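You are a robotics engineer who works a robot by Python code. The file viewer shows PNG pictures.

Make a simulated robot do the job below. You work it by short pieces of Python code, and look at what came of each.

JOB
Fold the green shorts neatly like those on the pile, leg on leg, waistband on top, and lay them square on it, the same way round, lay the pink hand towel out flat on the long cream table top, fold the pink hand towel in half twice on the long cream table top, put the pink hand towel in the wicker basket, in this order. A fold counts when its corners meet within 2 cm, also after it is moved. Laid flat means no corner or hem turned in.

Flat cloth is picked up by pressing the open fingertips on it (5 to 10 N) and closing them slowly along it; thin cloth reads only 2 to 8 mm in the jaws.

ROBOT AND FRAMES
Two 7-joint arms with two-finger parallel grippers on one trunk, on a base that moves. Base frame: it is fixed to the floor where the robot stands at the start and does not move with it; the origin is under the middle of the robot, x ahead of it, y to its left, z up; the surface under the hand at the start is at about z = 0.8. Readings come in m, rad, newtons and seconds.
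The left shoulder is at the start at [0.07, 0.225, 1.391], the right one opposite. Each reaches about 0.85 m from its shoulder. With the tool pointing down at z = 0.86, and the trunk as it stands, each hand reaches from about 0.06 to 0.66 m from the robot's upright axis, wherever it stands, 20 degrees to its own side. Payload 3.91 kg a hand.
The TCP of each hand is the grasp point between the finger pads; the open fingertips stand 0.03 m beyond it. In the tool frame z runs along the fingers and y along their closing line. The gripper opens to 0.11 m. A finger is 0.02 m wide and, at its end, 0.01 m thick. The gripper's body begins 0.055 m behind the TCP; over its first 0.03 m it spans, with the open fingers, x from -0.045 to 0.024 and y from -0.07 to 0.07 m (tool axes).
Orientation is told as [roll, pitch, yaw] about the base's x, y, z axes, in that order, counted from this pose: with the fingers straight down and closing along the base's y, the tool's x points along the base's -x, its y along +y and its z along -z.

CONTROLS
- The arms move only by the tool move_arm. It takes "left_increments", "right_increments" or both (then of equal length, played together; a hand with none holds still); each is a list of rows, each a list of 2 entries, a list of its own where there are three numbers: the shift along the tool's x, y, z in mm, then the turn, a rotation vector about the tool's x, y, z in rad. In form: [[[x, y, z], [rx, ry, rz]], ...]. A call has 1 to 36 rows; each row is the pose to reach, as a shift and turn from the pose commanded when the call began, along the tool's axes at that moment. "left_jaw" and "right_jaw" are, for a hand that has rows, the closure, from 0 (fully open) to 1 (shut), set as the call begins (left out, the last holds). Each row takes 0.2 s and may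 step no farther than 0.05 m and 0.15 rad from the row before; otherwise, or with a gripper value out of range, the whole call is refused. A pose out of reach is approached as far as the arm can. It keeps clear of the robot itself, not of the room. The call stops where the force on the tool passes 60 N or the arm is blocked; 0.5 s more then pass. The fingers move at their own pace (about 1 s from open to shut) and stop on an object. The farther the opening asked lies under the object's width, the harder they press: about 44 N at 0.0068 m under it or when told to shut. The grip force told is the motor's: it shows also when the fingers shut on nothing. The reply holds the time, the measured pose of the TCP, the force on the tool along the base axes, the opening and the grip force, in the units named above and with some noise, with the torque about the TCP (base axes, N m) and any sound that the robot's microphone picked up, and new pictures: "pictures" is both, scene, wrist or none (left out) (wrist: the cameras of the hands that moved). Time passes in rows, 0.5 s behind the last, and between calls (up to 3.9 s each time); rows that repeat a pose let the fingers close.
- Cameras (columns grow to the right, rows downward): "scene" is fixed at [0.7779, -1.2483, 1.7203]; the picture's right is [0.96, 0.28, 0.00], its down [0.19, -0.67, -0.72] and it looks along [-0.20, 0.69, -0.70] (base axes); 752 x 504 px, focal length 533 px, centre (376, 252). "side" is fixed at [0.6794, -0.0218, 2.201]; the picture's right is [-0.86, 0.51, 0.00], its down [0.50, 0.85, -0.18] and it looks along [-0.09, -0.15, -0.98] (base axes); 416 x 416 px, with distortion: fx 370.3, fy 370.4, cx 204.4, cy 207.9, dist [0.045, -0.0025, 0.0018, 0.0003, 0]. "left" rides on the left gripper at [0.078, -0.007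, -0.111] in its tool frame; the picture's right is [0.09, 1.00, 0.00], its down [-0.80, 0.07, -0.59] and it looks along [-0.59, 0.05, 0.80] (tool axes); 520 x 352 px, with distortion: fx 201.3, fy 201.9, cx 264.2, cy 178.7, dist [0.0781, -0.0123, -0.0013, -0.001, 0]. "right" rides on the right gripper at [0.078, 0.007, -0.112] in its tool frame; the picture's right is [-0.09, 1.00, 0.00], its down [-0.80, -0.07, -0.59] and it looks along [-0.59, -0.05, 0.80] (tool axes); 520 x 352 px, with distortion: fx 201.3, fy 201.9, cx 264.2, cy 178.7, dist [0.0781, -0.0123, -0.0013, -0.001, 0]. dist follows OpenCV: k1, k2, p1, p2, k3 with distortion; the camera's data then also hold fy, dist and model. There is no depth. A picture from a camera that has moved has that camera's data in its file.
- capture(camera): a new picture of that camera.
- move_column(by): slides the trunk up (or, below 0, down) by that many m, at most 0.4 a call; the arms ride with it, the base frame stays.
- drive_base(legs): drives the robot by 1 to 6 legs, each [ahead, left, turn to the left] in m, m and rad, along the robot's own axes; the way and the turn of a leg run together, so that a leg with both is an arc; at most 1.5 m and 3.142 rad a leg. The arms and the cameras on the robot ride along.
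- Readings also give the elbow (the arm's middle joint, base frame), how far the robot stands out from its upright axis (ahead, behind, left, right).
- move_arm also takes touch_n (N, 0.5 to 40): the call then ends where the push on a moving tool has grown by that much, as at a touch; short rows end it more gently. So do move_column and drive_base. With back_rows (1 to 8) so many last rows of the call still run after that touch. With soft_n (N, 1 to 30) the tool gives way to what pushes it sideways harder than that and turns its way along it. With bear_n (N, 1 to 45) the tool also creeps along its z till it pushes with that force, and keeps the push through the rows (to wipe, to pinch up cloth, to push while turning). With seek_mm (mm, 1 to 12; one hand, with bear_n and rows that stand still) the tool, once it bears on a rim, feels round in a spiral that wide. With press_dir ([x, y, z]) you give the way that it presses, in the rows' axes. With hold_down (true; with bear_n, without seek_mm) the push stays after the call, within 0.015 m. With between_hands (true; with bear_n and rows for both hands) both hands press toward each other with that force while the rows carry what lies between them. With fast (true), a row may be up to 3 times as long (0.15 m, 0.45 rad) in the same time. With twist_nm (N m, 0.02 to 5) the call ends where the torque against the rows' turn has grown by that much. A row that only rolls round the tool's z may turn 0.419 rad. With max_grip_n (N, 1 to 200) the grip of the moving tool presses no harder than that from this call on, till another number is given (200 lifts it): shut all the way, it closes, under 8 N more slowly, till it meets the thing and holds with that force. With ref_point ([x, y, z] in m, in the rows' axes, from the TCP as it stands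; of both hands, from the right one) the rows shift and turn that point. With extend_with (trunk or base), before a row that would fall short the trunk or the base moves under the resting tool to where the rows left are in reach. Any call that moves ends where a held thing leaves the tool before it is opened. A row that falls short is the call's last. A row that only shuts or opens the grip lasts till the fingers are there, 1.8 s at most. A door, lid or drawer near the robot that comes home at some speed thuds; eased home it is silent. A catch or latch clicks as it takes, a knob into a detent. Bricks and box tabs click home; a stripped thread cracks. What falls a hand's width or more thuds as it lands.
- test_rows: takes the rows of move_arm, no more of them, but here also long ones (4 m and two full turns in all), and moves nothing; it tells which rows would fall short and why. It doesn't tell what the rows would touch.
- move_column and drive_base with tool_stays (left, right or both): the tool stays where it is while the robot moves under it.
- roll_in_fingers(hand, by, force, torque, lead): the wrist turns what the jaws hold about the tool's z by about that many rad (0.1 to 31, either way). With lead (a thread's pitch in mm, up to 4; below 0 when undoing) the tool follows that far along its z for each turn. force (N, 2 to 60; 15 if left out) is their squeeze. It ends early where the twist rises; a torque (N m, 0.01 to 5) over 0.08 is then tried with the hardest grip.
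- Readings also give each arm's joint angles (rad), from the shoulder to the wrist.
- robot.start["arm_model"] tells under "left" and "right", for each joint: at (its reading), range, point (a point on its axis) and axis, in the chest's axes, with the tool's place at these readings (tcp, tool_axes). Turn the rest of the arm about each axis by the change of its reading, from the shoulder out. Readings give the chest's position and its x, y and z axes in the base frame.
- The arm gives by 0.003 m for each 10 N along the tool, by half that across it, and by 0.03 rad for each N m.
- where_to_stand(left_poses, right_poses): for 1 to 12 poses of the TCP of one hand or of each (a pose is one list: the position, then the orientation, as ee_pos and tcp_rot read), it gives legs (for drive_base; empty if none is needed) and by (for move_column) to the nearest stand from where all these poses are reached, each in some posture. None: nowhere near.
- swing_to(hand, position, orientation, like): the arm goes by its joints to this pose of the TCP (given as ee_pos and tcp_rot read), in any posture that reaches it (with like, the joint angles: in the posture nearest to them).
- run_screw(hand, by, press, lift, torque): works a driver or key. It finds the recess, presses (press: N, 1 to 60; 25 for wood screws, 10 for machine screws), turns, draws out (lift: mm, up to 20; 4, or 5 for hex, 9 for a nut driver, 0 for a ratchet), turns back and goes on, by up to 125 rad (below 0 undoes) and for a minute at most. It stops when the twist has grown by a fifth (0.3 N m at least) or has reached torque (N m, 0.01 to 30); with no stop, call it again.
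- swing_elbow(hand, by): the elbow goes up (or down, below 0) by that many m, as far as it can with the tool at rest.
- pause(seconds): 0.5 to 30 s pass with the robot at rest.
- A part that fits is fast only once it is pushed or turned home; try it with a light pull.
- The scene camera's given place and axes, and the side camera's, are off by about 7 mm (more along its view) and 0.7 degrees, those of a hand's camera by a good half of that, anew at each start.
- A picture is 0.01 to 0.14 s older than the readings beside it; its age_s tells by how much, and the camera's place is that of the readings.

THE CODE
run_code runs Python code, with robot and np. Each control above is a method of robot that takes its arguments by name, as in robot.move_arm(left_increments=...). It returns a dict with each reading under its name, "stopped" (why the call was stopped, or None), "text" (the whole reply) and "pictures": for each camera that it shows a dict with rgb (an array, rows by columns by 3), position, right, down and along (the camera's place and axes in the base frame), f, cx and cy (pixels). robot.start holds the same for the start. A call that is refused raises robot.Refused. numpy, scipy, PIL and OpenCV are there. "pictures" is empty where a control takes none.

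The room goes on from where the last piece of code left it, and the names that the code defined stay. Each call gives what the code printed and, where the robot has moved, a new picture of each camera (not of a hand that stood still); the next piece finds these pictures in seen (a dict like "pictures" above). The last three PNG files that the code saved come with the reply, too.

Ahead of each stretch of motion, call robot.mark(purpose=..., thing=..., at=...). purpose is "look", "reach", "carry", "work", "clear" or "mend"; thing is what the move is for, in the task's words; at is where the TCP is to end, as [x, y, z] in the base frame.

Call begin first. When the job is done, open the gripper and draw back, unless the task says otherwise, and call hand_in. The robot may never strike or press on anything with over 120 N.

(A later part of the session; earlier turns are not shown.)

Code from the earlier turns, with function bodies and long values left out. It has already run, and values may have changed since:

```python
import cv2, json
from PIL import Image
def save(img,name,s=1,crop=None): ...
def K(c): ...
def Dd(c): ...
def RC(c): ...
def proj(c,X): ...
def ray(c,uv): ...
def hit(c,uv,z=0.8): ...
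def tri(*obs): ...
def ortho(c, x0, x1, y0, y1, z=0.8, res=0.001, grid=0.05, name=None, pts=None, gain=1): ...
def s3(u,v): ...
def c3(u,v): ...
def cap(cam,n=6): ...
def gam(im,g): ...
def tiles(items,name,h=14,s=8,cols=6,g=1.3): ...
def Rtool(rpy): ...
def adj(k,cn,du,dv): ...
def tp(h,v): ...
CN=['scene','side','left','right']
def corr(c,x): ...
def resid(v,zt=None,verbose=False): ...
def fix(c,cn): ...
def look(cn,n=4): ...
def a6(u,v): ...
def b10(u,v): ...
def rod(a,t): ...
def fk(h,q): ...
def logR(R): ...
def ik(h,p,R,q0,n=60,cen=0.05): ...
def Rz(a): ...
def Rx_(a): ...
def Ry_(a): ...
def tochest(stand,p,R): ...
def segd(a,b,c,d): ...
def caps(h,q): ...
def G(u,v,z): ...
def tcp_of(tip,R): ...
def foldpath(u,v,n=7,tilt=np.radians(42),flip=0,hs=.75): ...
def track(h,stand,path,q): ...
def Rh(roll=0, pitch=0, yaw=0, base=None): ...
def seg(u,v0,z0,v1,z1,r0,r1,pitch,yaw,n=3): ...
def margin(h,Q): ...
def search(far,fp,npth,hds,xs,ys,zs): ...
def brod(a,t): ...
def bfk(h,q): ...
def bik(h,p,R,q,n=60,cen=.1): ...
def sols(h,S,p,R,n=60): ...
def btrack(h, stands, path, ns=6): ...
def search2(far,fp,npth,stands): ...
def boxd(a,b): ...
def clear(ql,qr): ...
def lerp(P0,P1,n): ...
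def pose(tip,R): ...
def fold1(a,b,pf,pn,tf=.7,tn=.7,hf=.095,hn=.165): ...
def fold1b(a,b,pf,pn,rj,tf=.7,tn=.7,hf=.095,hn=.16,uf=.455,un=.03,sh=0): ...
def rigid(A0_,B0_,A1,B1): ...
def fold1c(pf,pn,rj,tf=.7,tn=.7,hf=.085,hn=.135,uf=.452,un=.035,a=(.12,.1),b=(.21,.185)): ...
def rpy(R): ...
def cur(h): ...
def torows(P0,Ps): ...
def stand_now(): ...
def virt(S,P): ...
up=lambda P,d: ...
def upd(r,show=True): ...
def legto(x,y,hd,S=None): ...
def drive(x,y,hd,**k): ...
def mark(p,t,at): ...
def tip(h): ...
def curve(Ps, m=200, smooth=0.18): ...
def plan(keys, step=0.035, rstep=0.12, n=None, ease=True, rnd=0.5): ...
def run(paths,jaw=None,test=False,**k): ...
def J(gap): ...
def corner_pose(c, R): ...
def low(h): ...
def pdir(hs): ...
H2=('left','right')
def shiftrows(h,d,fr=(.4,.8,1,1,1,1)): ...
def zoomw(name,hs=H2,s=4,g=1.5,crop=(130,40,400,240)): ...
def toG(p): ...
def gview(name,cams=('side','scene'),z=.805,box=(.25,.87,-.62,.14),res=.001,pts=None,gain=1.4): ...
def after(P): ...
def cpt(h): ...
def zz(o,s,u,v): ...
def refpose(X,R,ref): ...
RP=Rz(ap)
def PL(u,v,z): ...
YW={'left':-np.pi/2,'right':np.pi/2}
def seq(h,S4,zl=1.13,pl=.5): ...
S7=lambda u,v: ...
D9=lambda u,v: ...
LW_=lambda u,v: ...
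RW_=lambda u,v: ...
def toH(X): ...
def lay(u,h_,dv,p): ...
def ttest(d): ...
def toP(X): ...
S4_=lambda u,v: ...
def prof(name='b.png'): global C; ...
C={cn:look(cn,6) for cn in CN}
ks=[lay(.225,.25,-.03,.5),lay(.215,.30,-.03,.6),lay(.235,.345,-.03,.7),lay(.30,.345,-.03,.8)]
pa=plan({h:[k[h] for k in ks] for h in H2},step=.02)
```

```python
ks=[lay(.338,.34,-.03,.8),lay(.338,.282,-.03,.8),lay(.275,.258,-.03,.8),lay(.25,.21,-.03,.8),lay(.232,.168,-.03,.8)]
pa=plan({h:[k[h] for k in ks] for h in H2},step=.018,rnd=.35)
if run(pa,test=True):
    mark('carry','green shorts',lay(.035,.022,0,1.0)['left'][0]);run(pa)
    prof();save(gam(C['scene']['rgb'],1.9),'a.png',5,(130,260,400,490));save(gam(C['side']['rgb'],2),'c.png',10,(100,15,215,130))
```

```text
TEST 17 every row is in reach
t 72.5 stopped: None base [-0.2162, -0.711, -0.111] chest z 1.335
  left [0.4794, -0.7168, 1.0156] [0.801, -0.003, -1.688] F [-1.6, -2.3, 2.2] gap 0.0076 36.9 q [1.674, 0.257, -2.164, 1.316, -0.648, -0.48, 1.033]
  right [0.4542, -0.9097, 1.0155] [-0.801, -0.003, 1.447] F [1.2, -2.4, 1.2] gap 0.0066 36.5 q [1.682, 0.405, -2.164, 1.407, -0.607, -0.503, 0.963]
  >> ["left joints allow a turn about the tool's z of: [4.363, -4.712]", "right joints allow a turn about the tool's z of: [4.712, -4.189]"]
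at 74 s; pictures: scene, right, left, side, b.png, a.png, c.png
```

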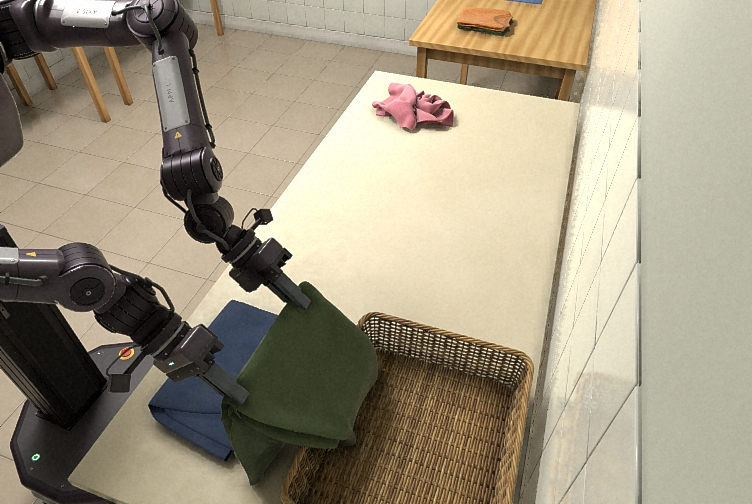

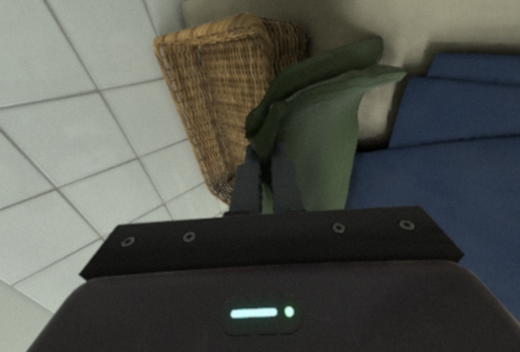

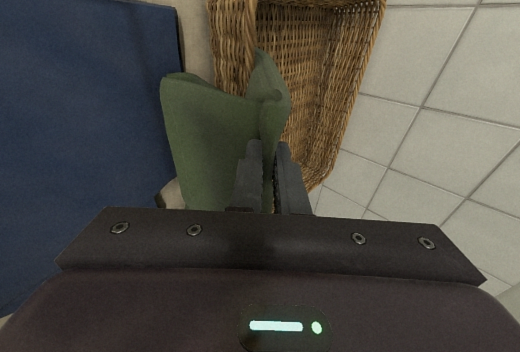

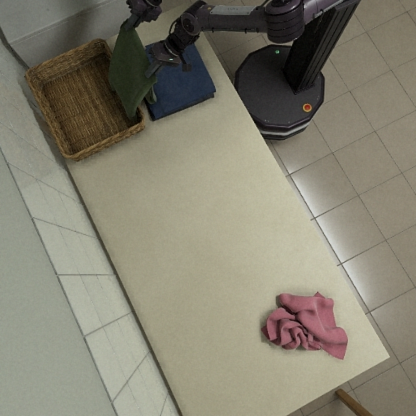

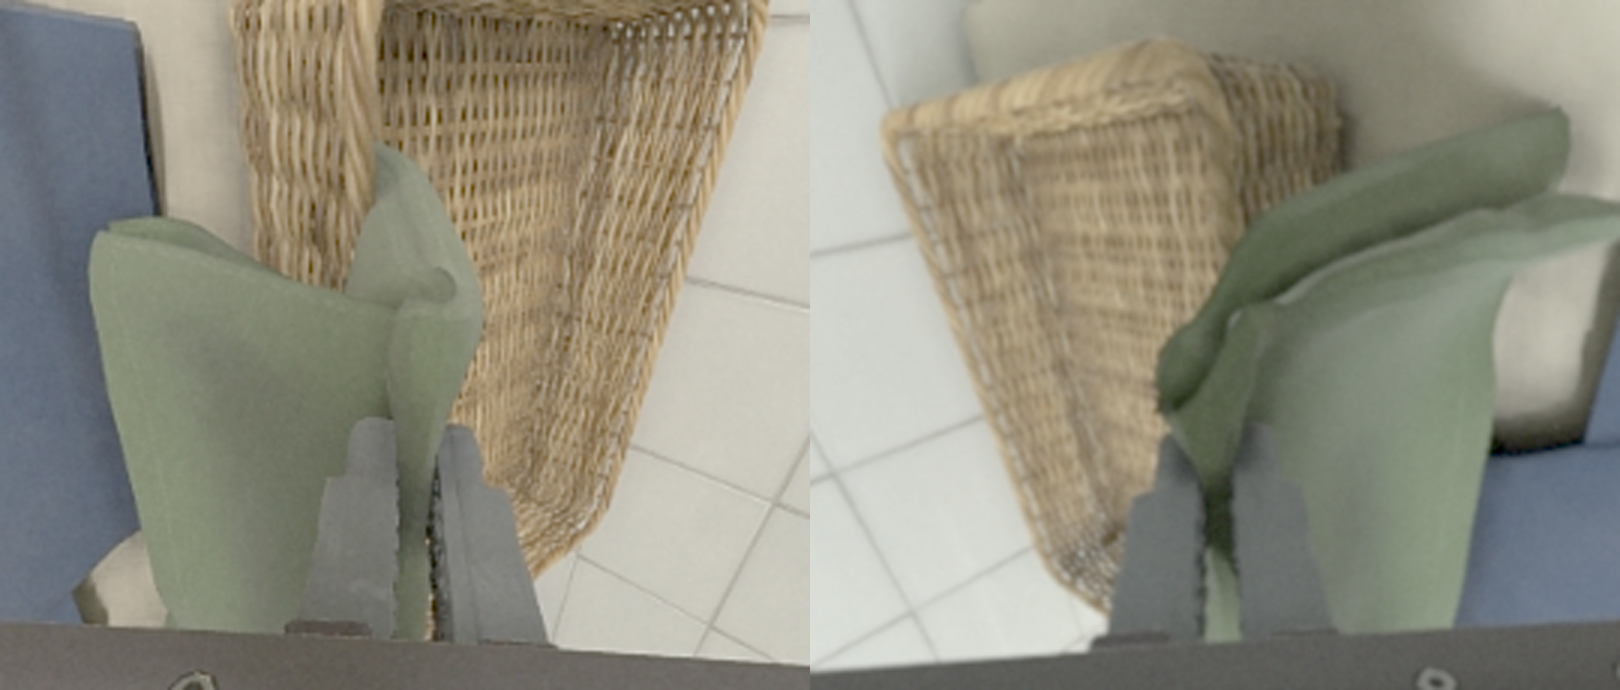

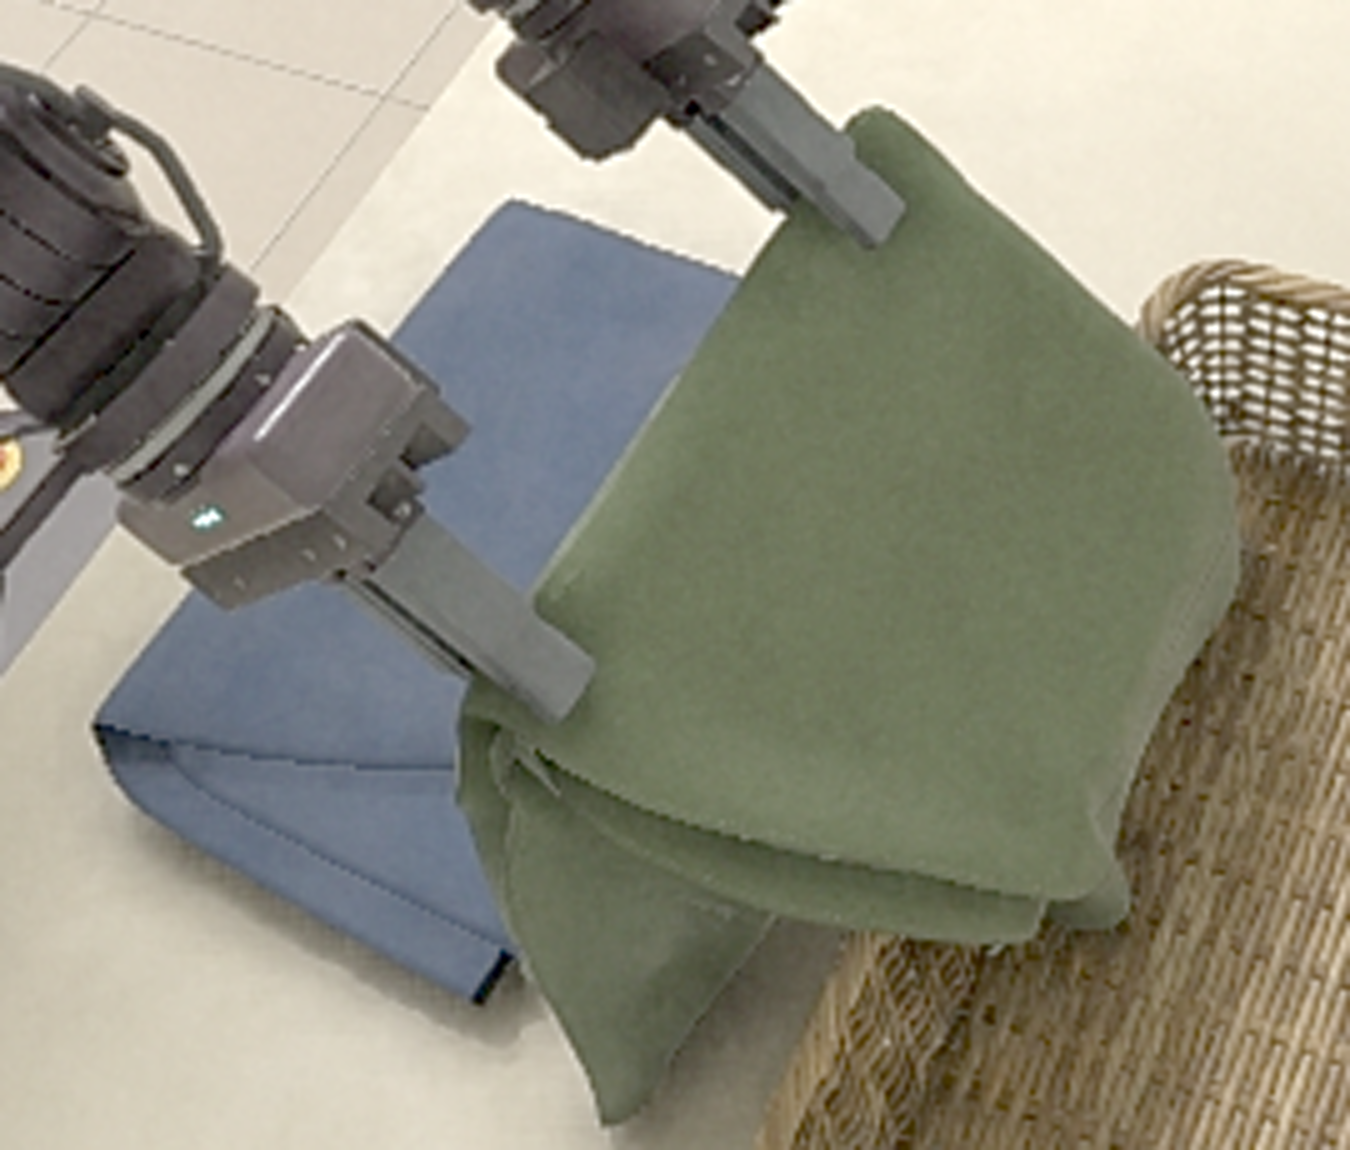

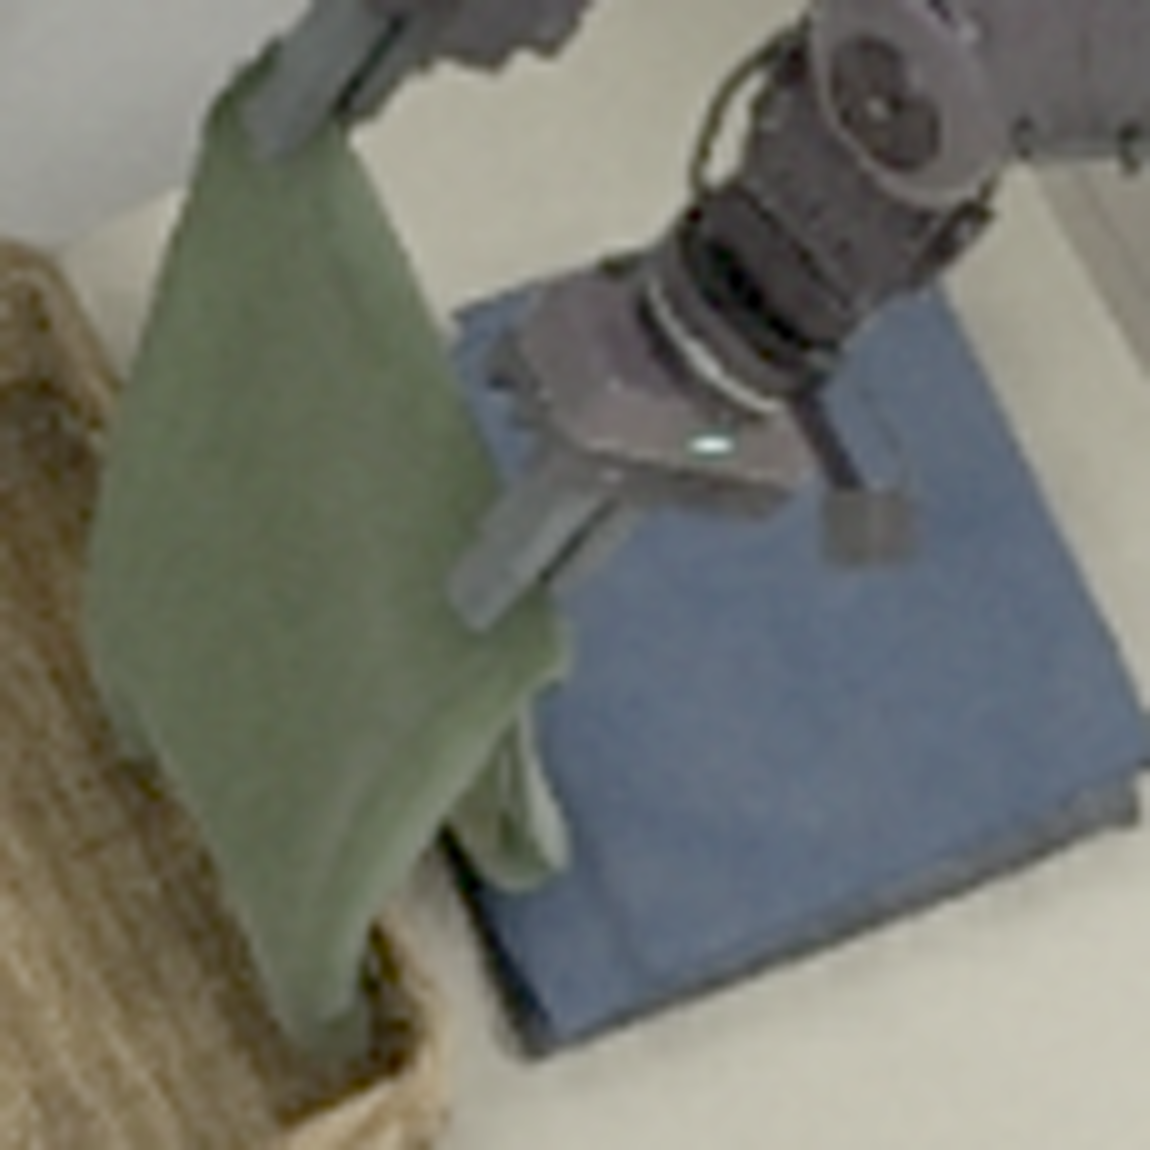

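```python
ks=[lay(.185,.166,-.03,.82),lay(.145,.137,-.025,.86),lay(.105,.096,-.015,.9),lay(.075,.066,-.008,.95)]
pa=plan({h:[k[h] for k in ks] for h in H2},step=.018,rnd=.35)
if run(pa,test=True):
    run(pa)
    prof();save(gam(C['scene']['rgb'],1.9),'a.png',5,(130,260,400,490));save(gam(C['side']['rgb'],2),'c.png',10,(100,15,215,130))
```

```text
TEST 14 every row is in reach
t 76.8 stopped: None base [-0.2162, -0.711, -0.111] chest z 1.3365
  left [0.3225, -0.6747, 0.9091] [0.951, 0.002, -1.695] F [-1.1, -3.3, 2.0] gap 0.0074 37.0 q [1.48, 0.396, -2.396, 1.747, -0.187, -1.091, 0.908]
  right [0.2984, -0.8684, 0.9108] [-0.946, 0.005, 1.449] F [1.6, -1.9, 1.4] gap 0.0066 36.3 q [1.482, 0.393, -2.377, 1.756, -0.279, -1.11, 0.991]
  >> ["left joints allow a turn about the tool's z of: [4.363, -4.712]", "right joints allow a turn about the tool's z of: [4.712, -4.363]"]
at 77 s; pictures: scene, right, left, side, b.png, a.png, c.png
```

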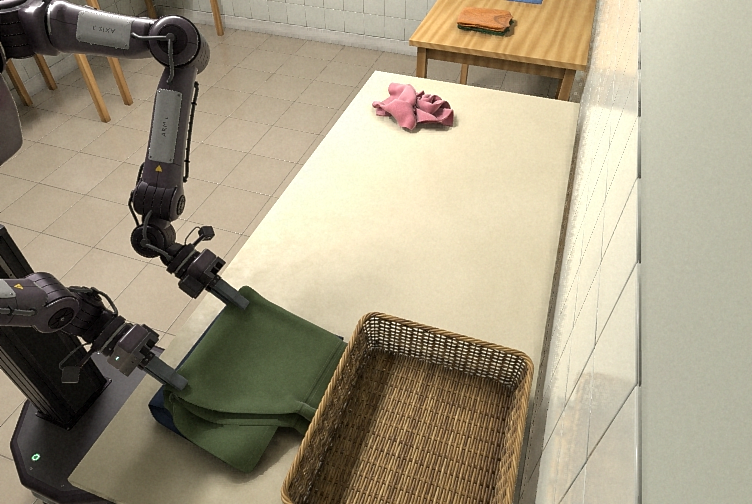

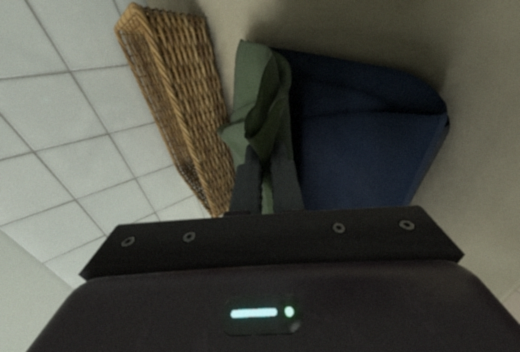

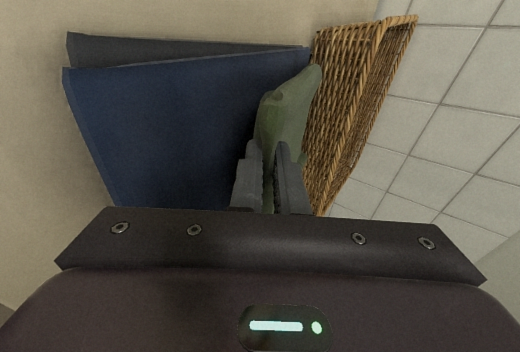

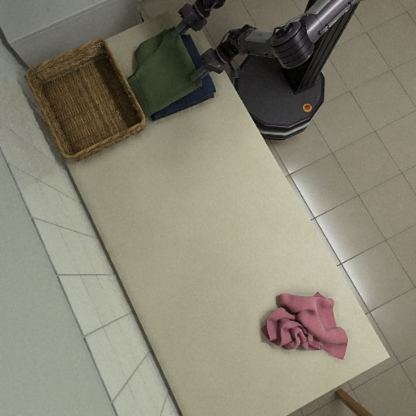

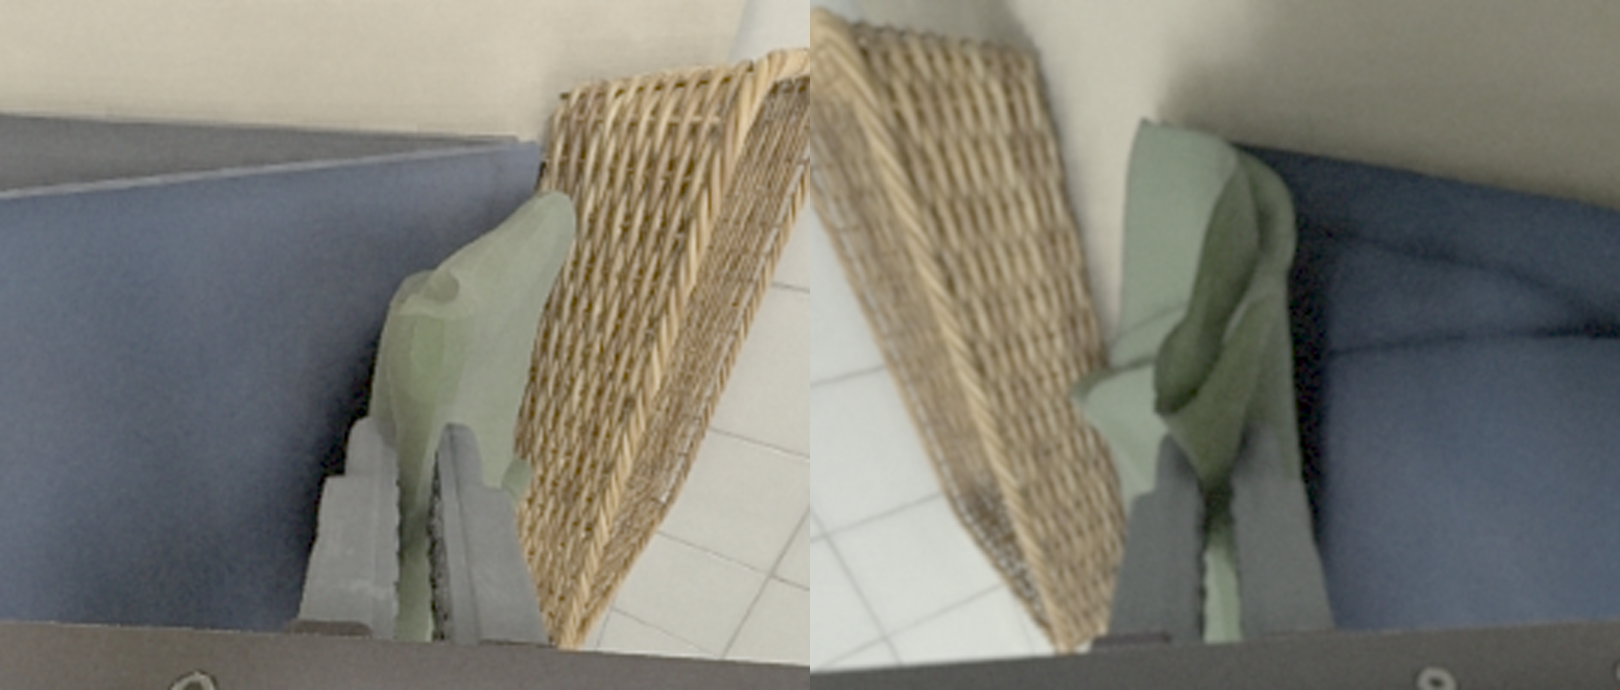

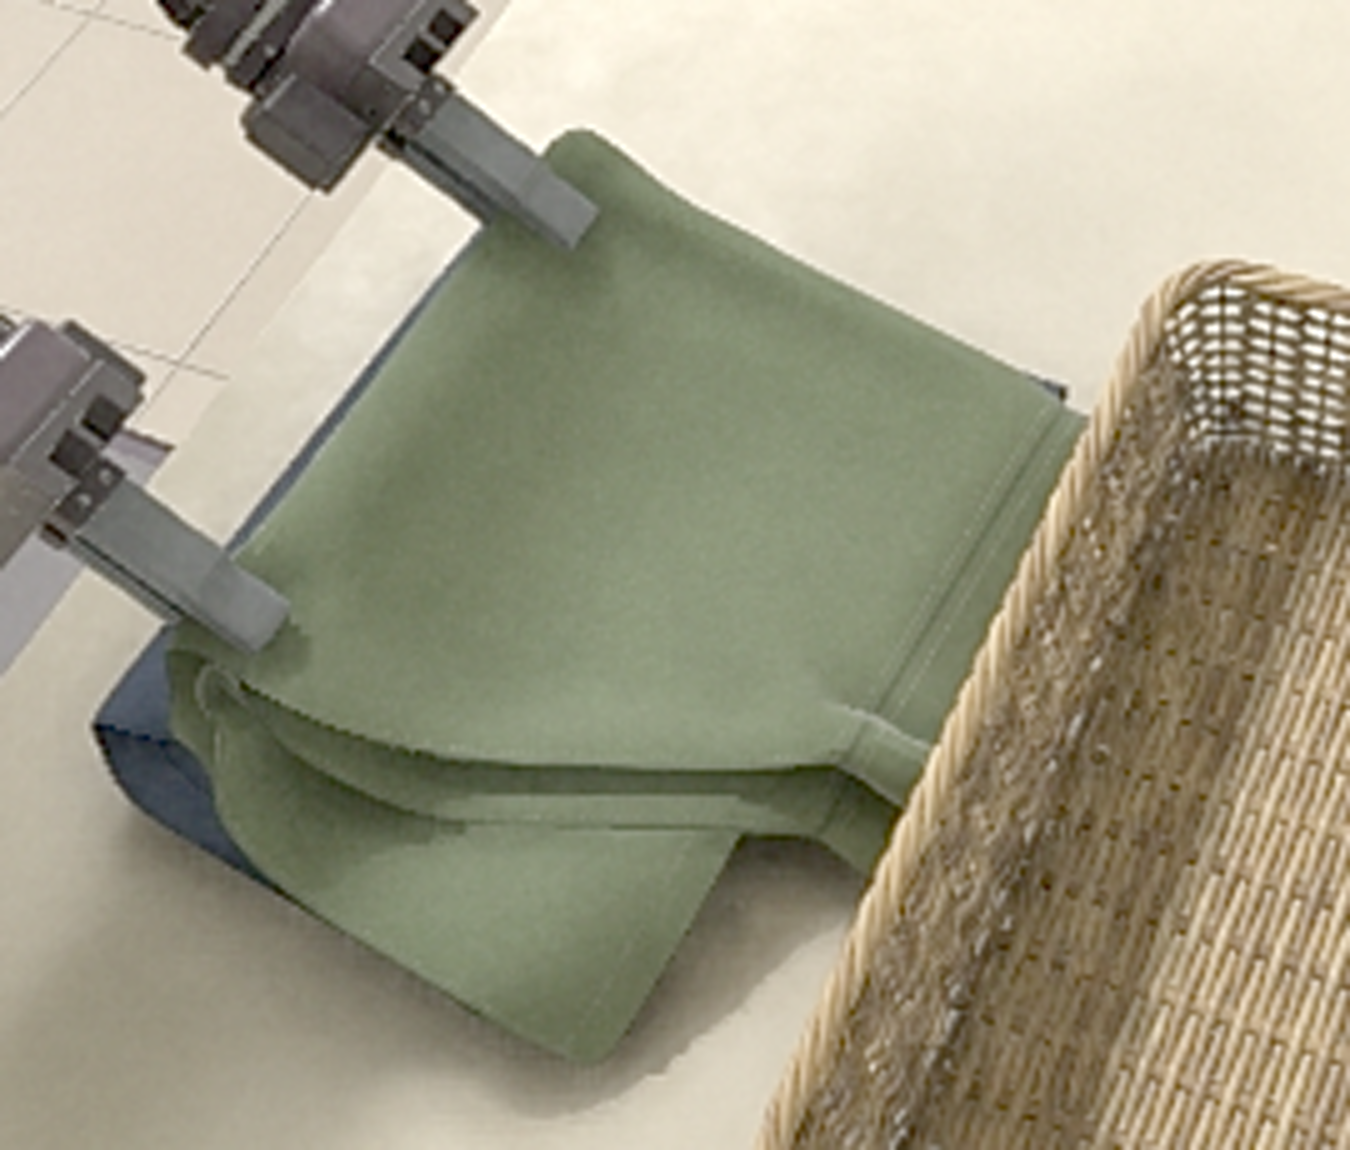

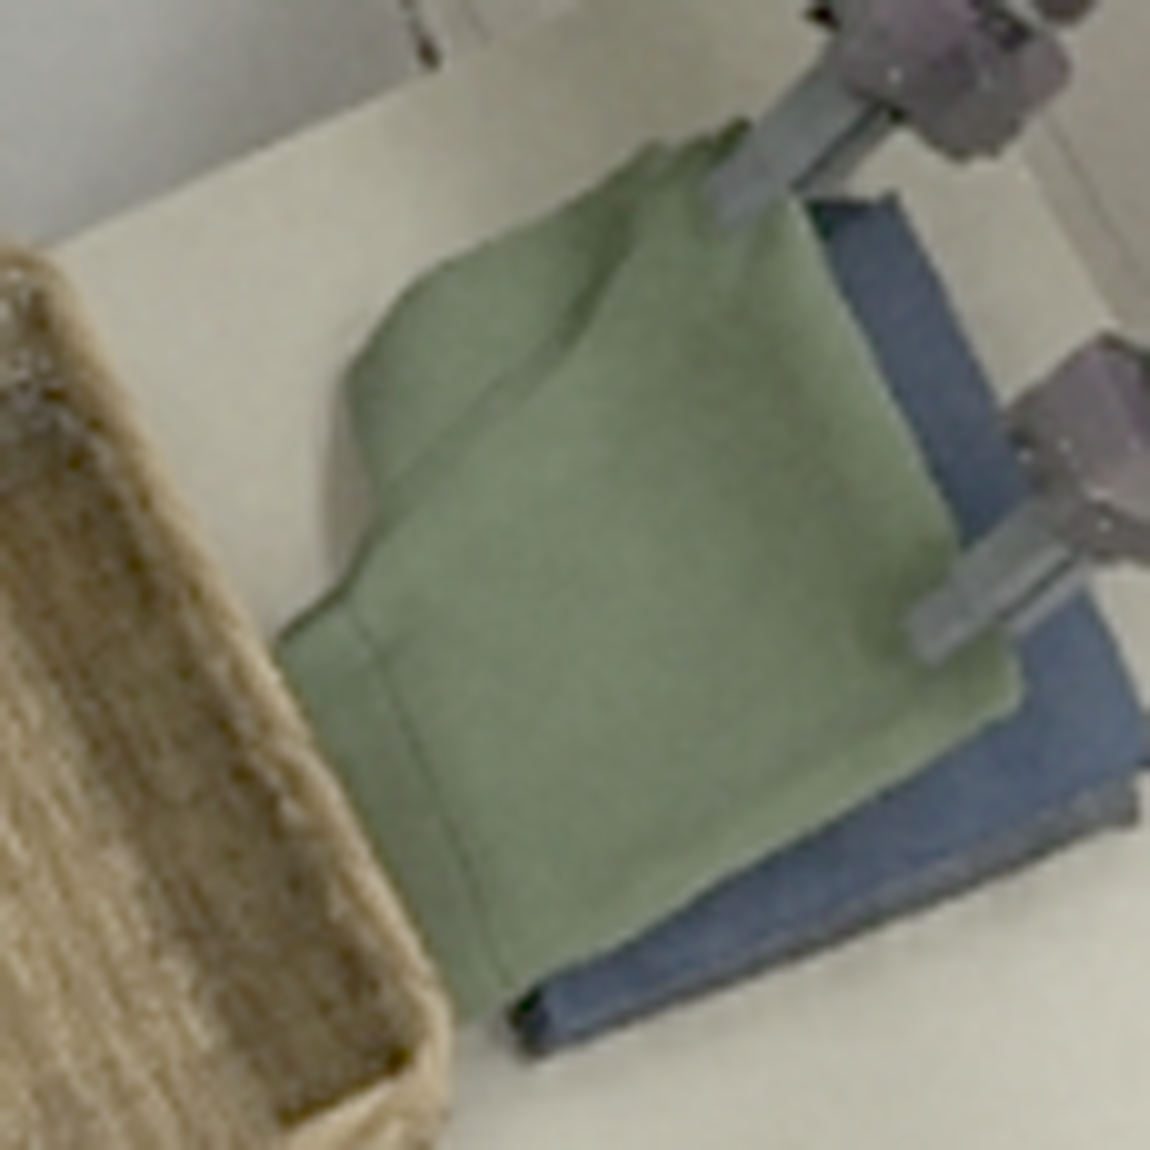

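```python
ks=[lay(.05,.045,-.001,.98),lay(.029,.022,.003,1.0)]
pa=plan({h:[k[h] for k in ks] for h in H2},step=.015,rnd=.35)
PILE=[PL(0,0,0),PL(0,-.272,0),PL(.263,.003,0),PL(.262,-.185,0),PL(.195,-.283,0),PL(.183,-.30,0)]
def pview(name,z=.835,cams=('side','scene')):
    L=[ortho(C[cn],.19,.61,-1.0,-.57,z=z,res=.00055,gain=1.7,pts=PILE) for cn in cams];Image.fromarray(np.hstack(L)).save(name)
if run(pa,test=True):
    run(pa)
    prof();save(gam(C['scene']['rgb'],1.9),'a.png',5,(130,260,400,490));pview('c.png')
```

```text
TEST 7 every row is in reach
t 79.0 stopped: None base [-0.2162, -0.711, -0.111] chest z 1.3354
  left [0.2775, -0.6579, 0.8657] [1.002, 0.0, -1.695] F [-1.1, -1.8, 1.7] gap 0.0074 36.6 q [1.354, 0.361, -2.569, 1.728, 0.307, -1.216, 0.611]
  right [0.2534, -0.8522, 0.8654] [-1.0, 0.002, 1.447] F [0.8, -1.2, 3.3] gap 0.0066 35.9 q [1.382, 0.255, -2.517, 1.712, -0.124, -1.269, 1.028]
  >> ["left joints allow a turn about the tool's z of: [3.665, -4.712]", "right joints allow a turn about the tool's z of: [4.712, -4.363]"]
at 79 s; pictures: scene, right, left, side, b.png, a.png, c.png
```

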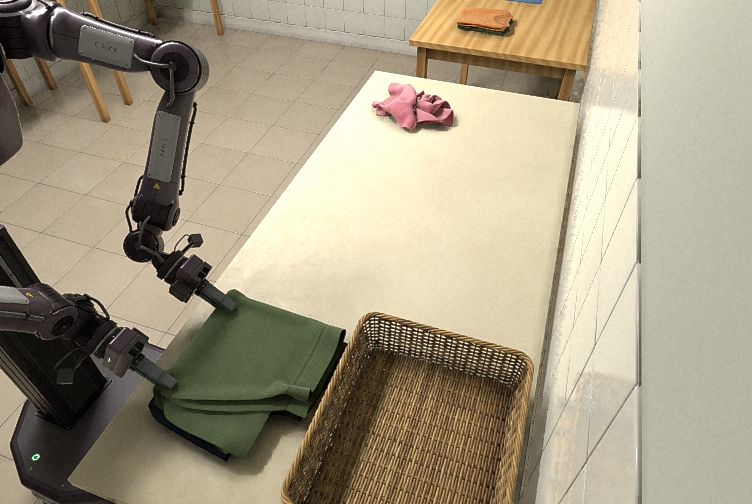

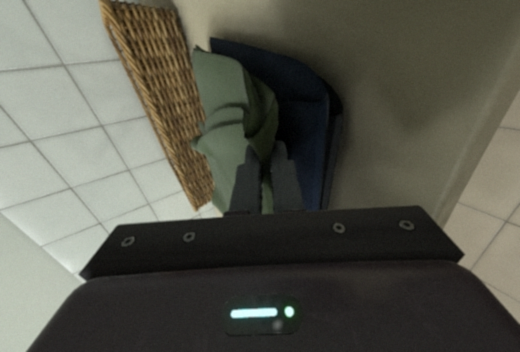

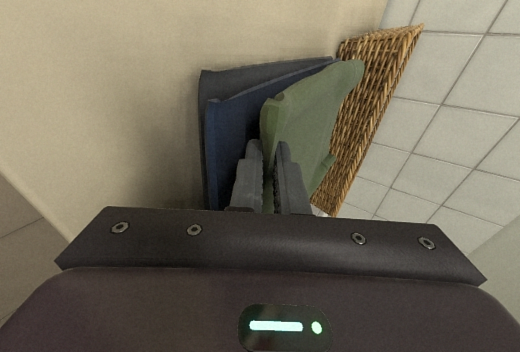

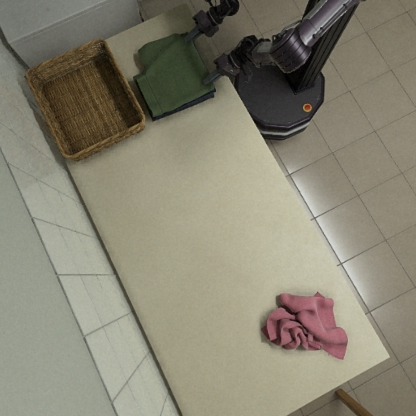

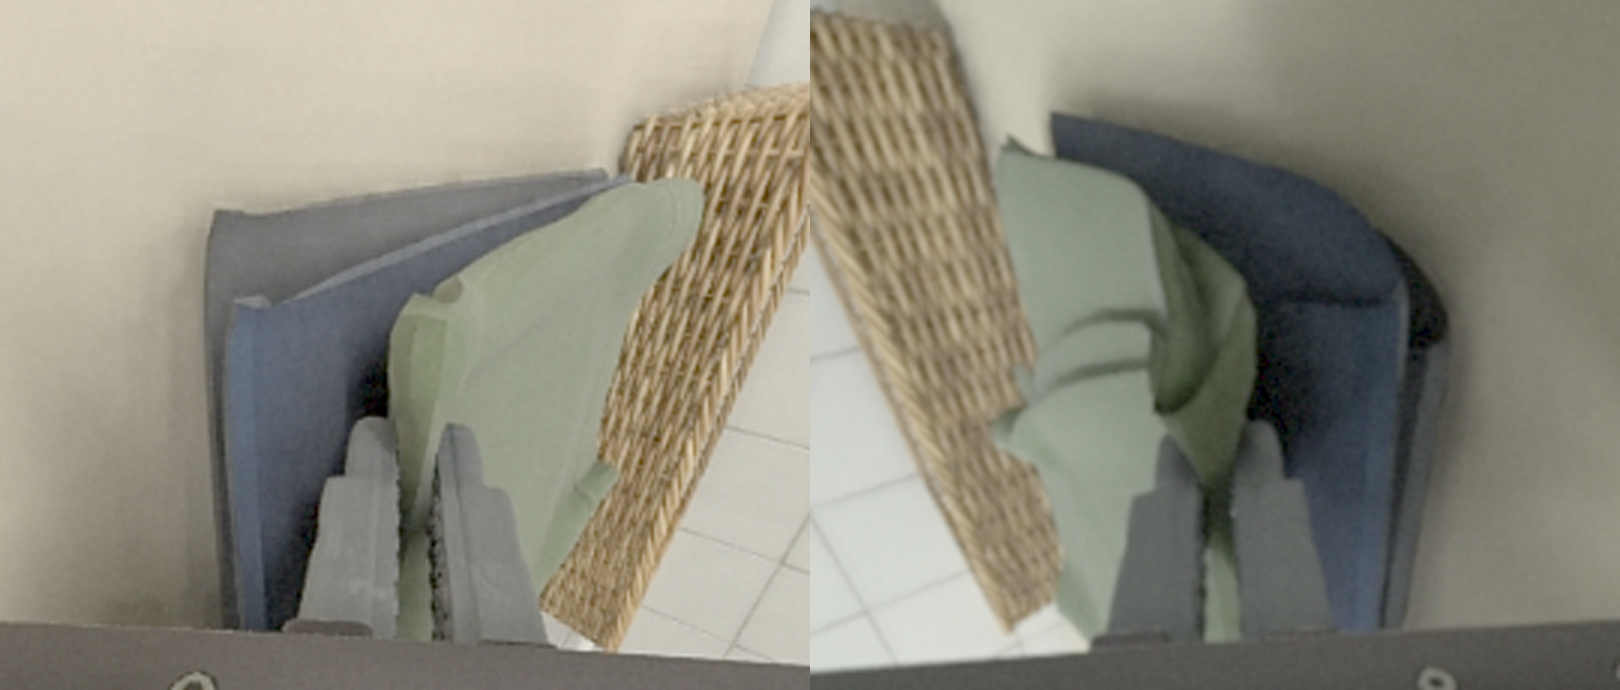

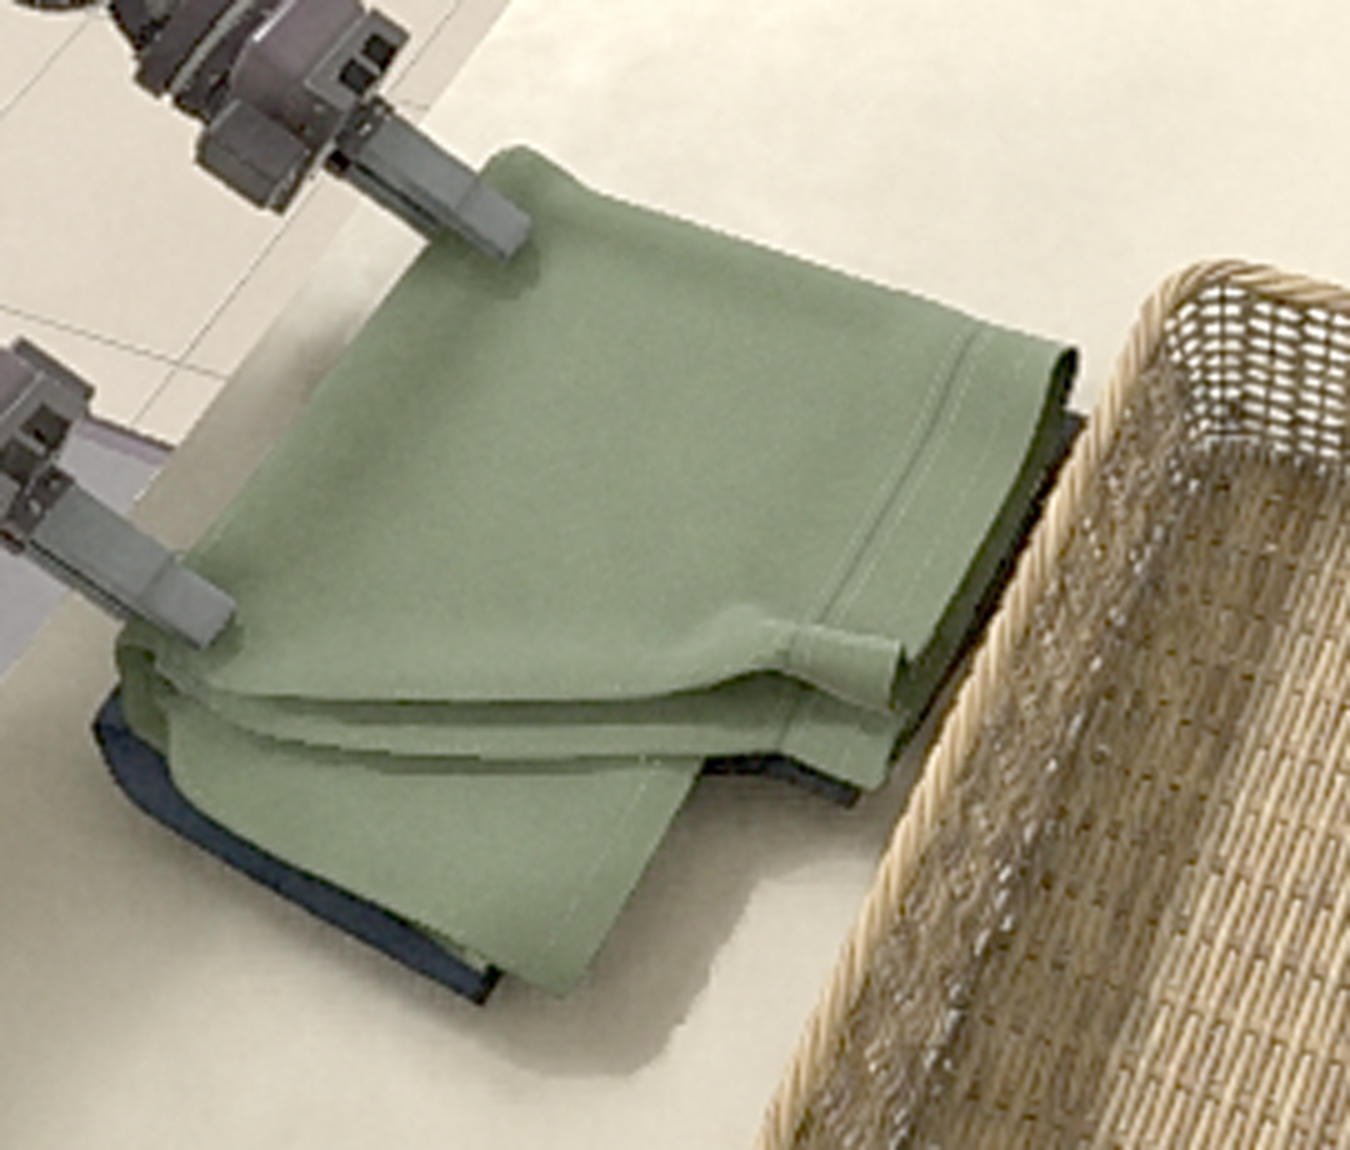

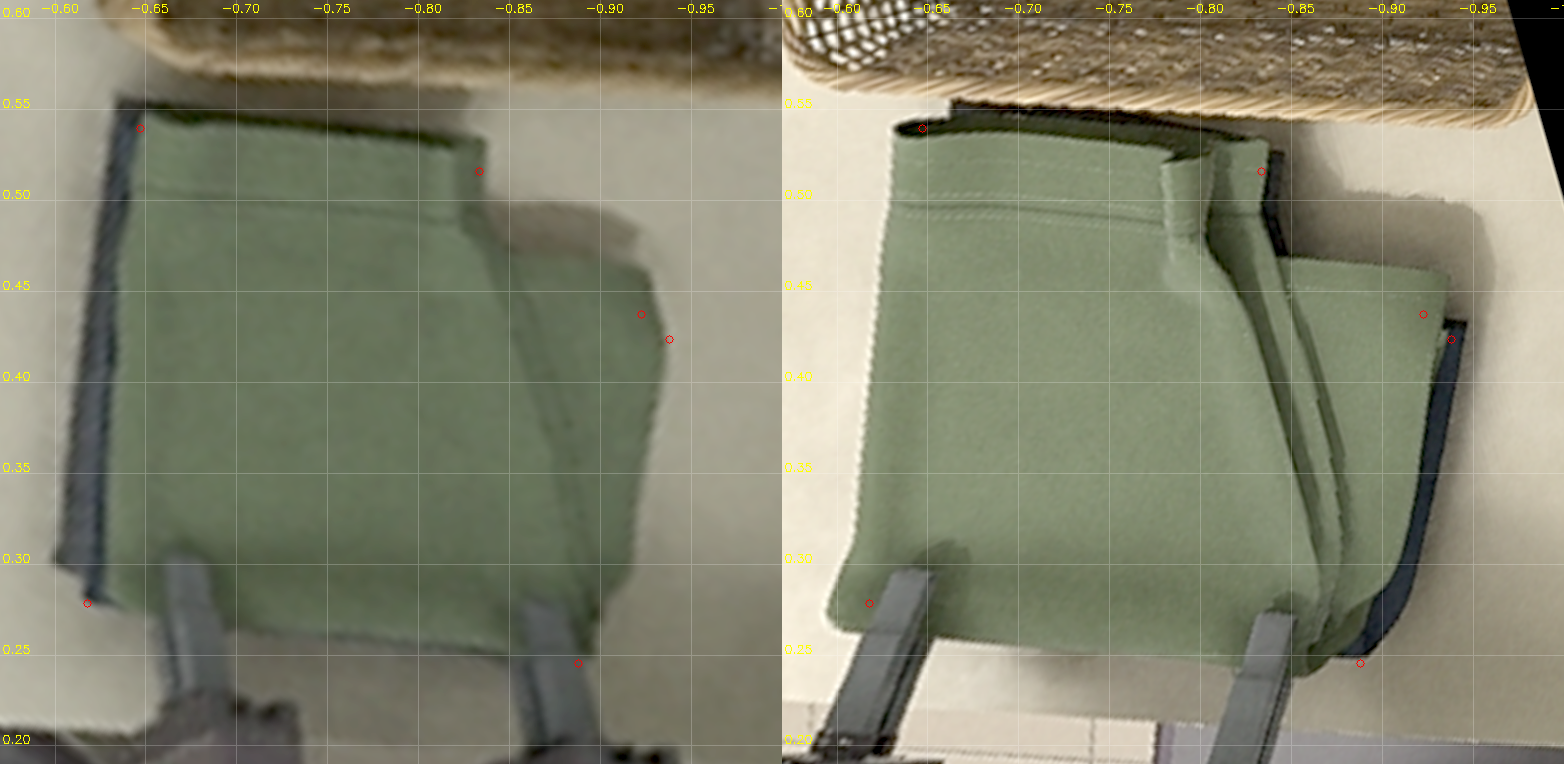

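```python
uP,vP=RP[:,0],RP[:,1]
ks={}
for h in H2:
    p,R=cur(h);n=R[:,1]*np.sign(R[2,1]);a=p+n*.006;d=-uP*.94+[0,0,.34]
    ks[h]=[(p+n*.004,R),(a,R),(a+d*.008,R),(a+d*.022,R),(a+d*.04,R),(a+d*.055+[0,0,.012],Rh(0,.93,YW[h],RP)),(a+d*.06+[0,0,.035],Rh(0,.85,YW[h],RP))]
if run(ks,test=True):
    mark('clear','green shorts',ks['left'][-1][0]);run(ks,jaw={h:J(.03) for h in H2})
    prof();C={cn:look(cn,6) for cn in CN};save(gam(C['scene']['rgb'],1.9),'a.png',6,(135,275,365,475));pview('c.png')
```

```text
TEST 7 every row is in reach
t 81.5 stopped: None base [-0.2162, -0.711, -0.111] chest z 1.3366
  left [0.2247, -0.6519, 0.926] [0.85, -0.005, -1.688] F [-1.5, -0.8, 1.2] gap 0.0304 0.2 q [1.18, 0.735, -2.204, 2.058, 0.384, -1.241, 0.089]
  right [0.2005, -0.8455, 0.925] [-0.855, -0.004, 1.447] F [0.3, -2.9, 1.9] gap 0.0295 0.0 q [1.323, 0.564, -2.199, 2.032, -0.351, -1.316, 0.874]
  >> ["left joints allow a turn about the tool's z of: [4.887, -4.887]", "right joints allow a turn about the tool's z of: [4.887, -5.061]"]
at 82 s; pictures: scene, right, left, side, b.png, a.png, c.png
```

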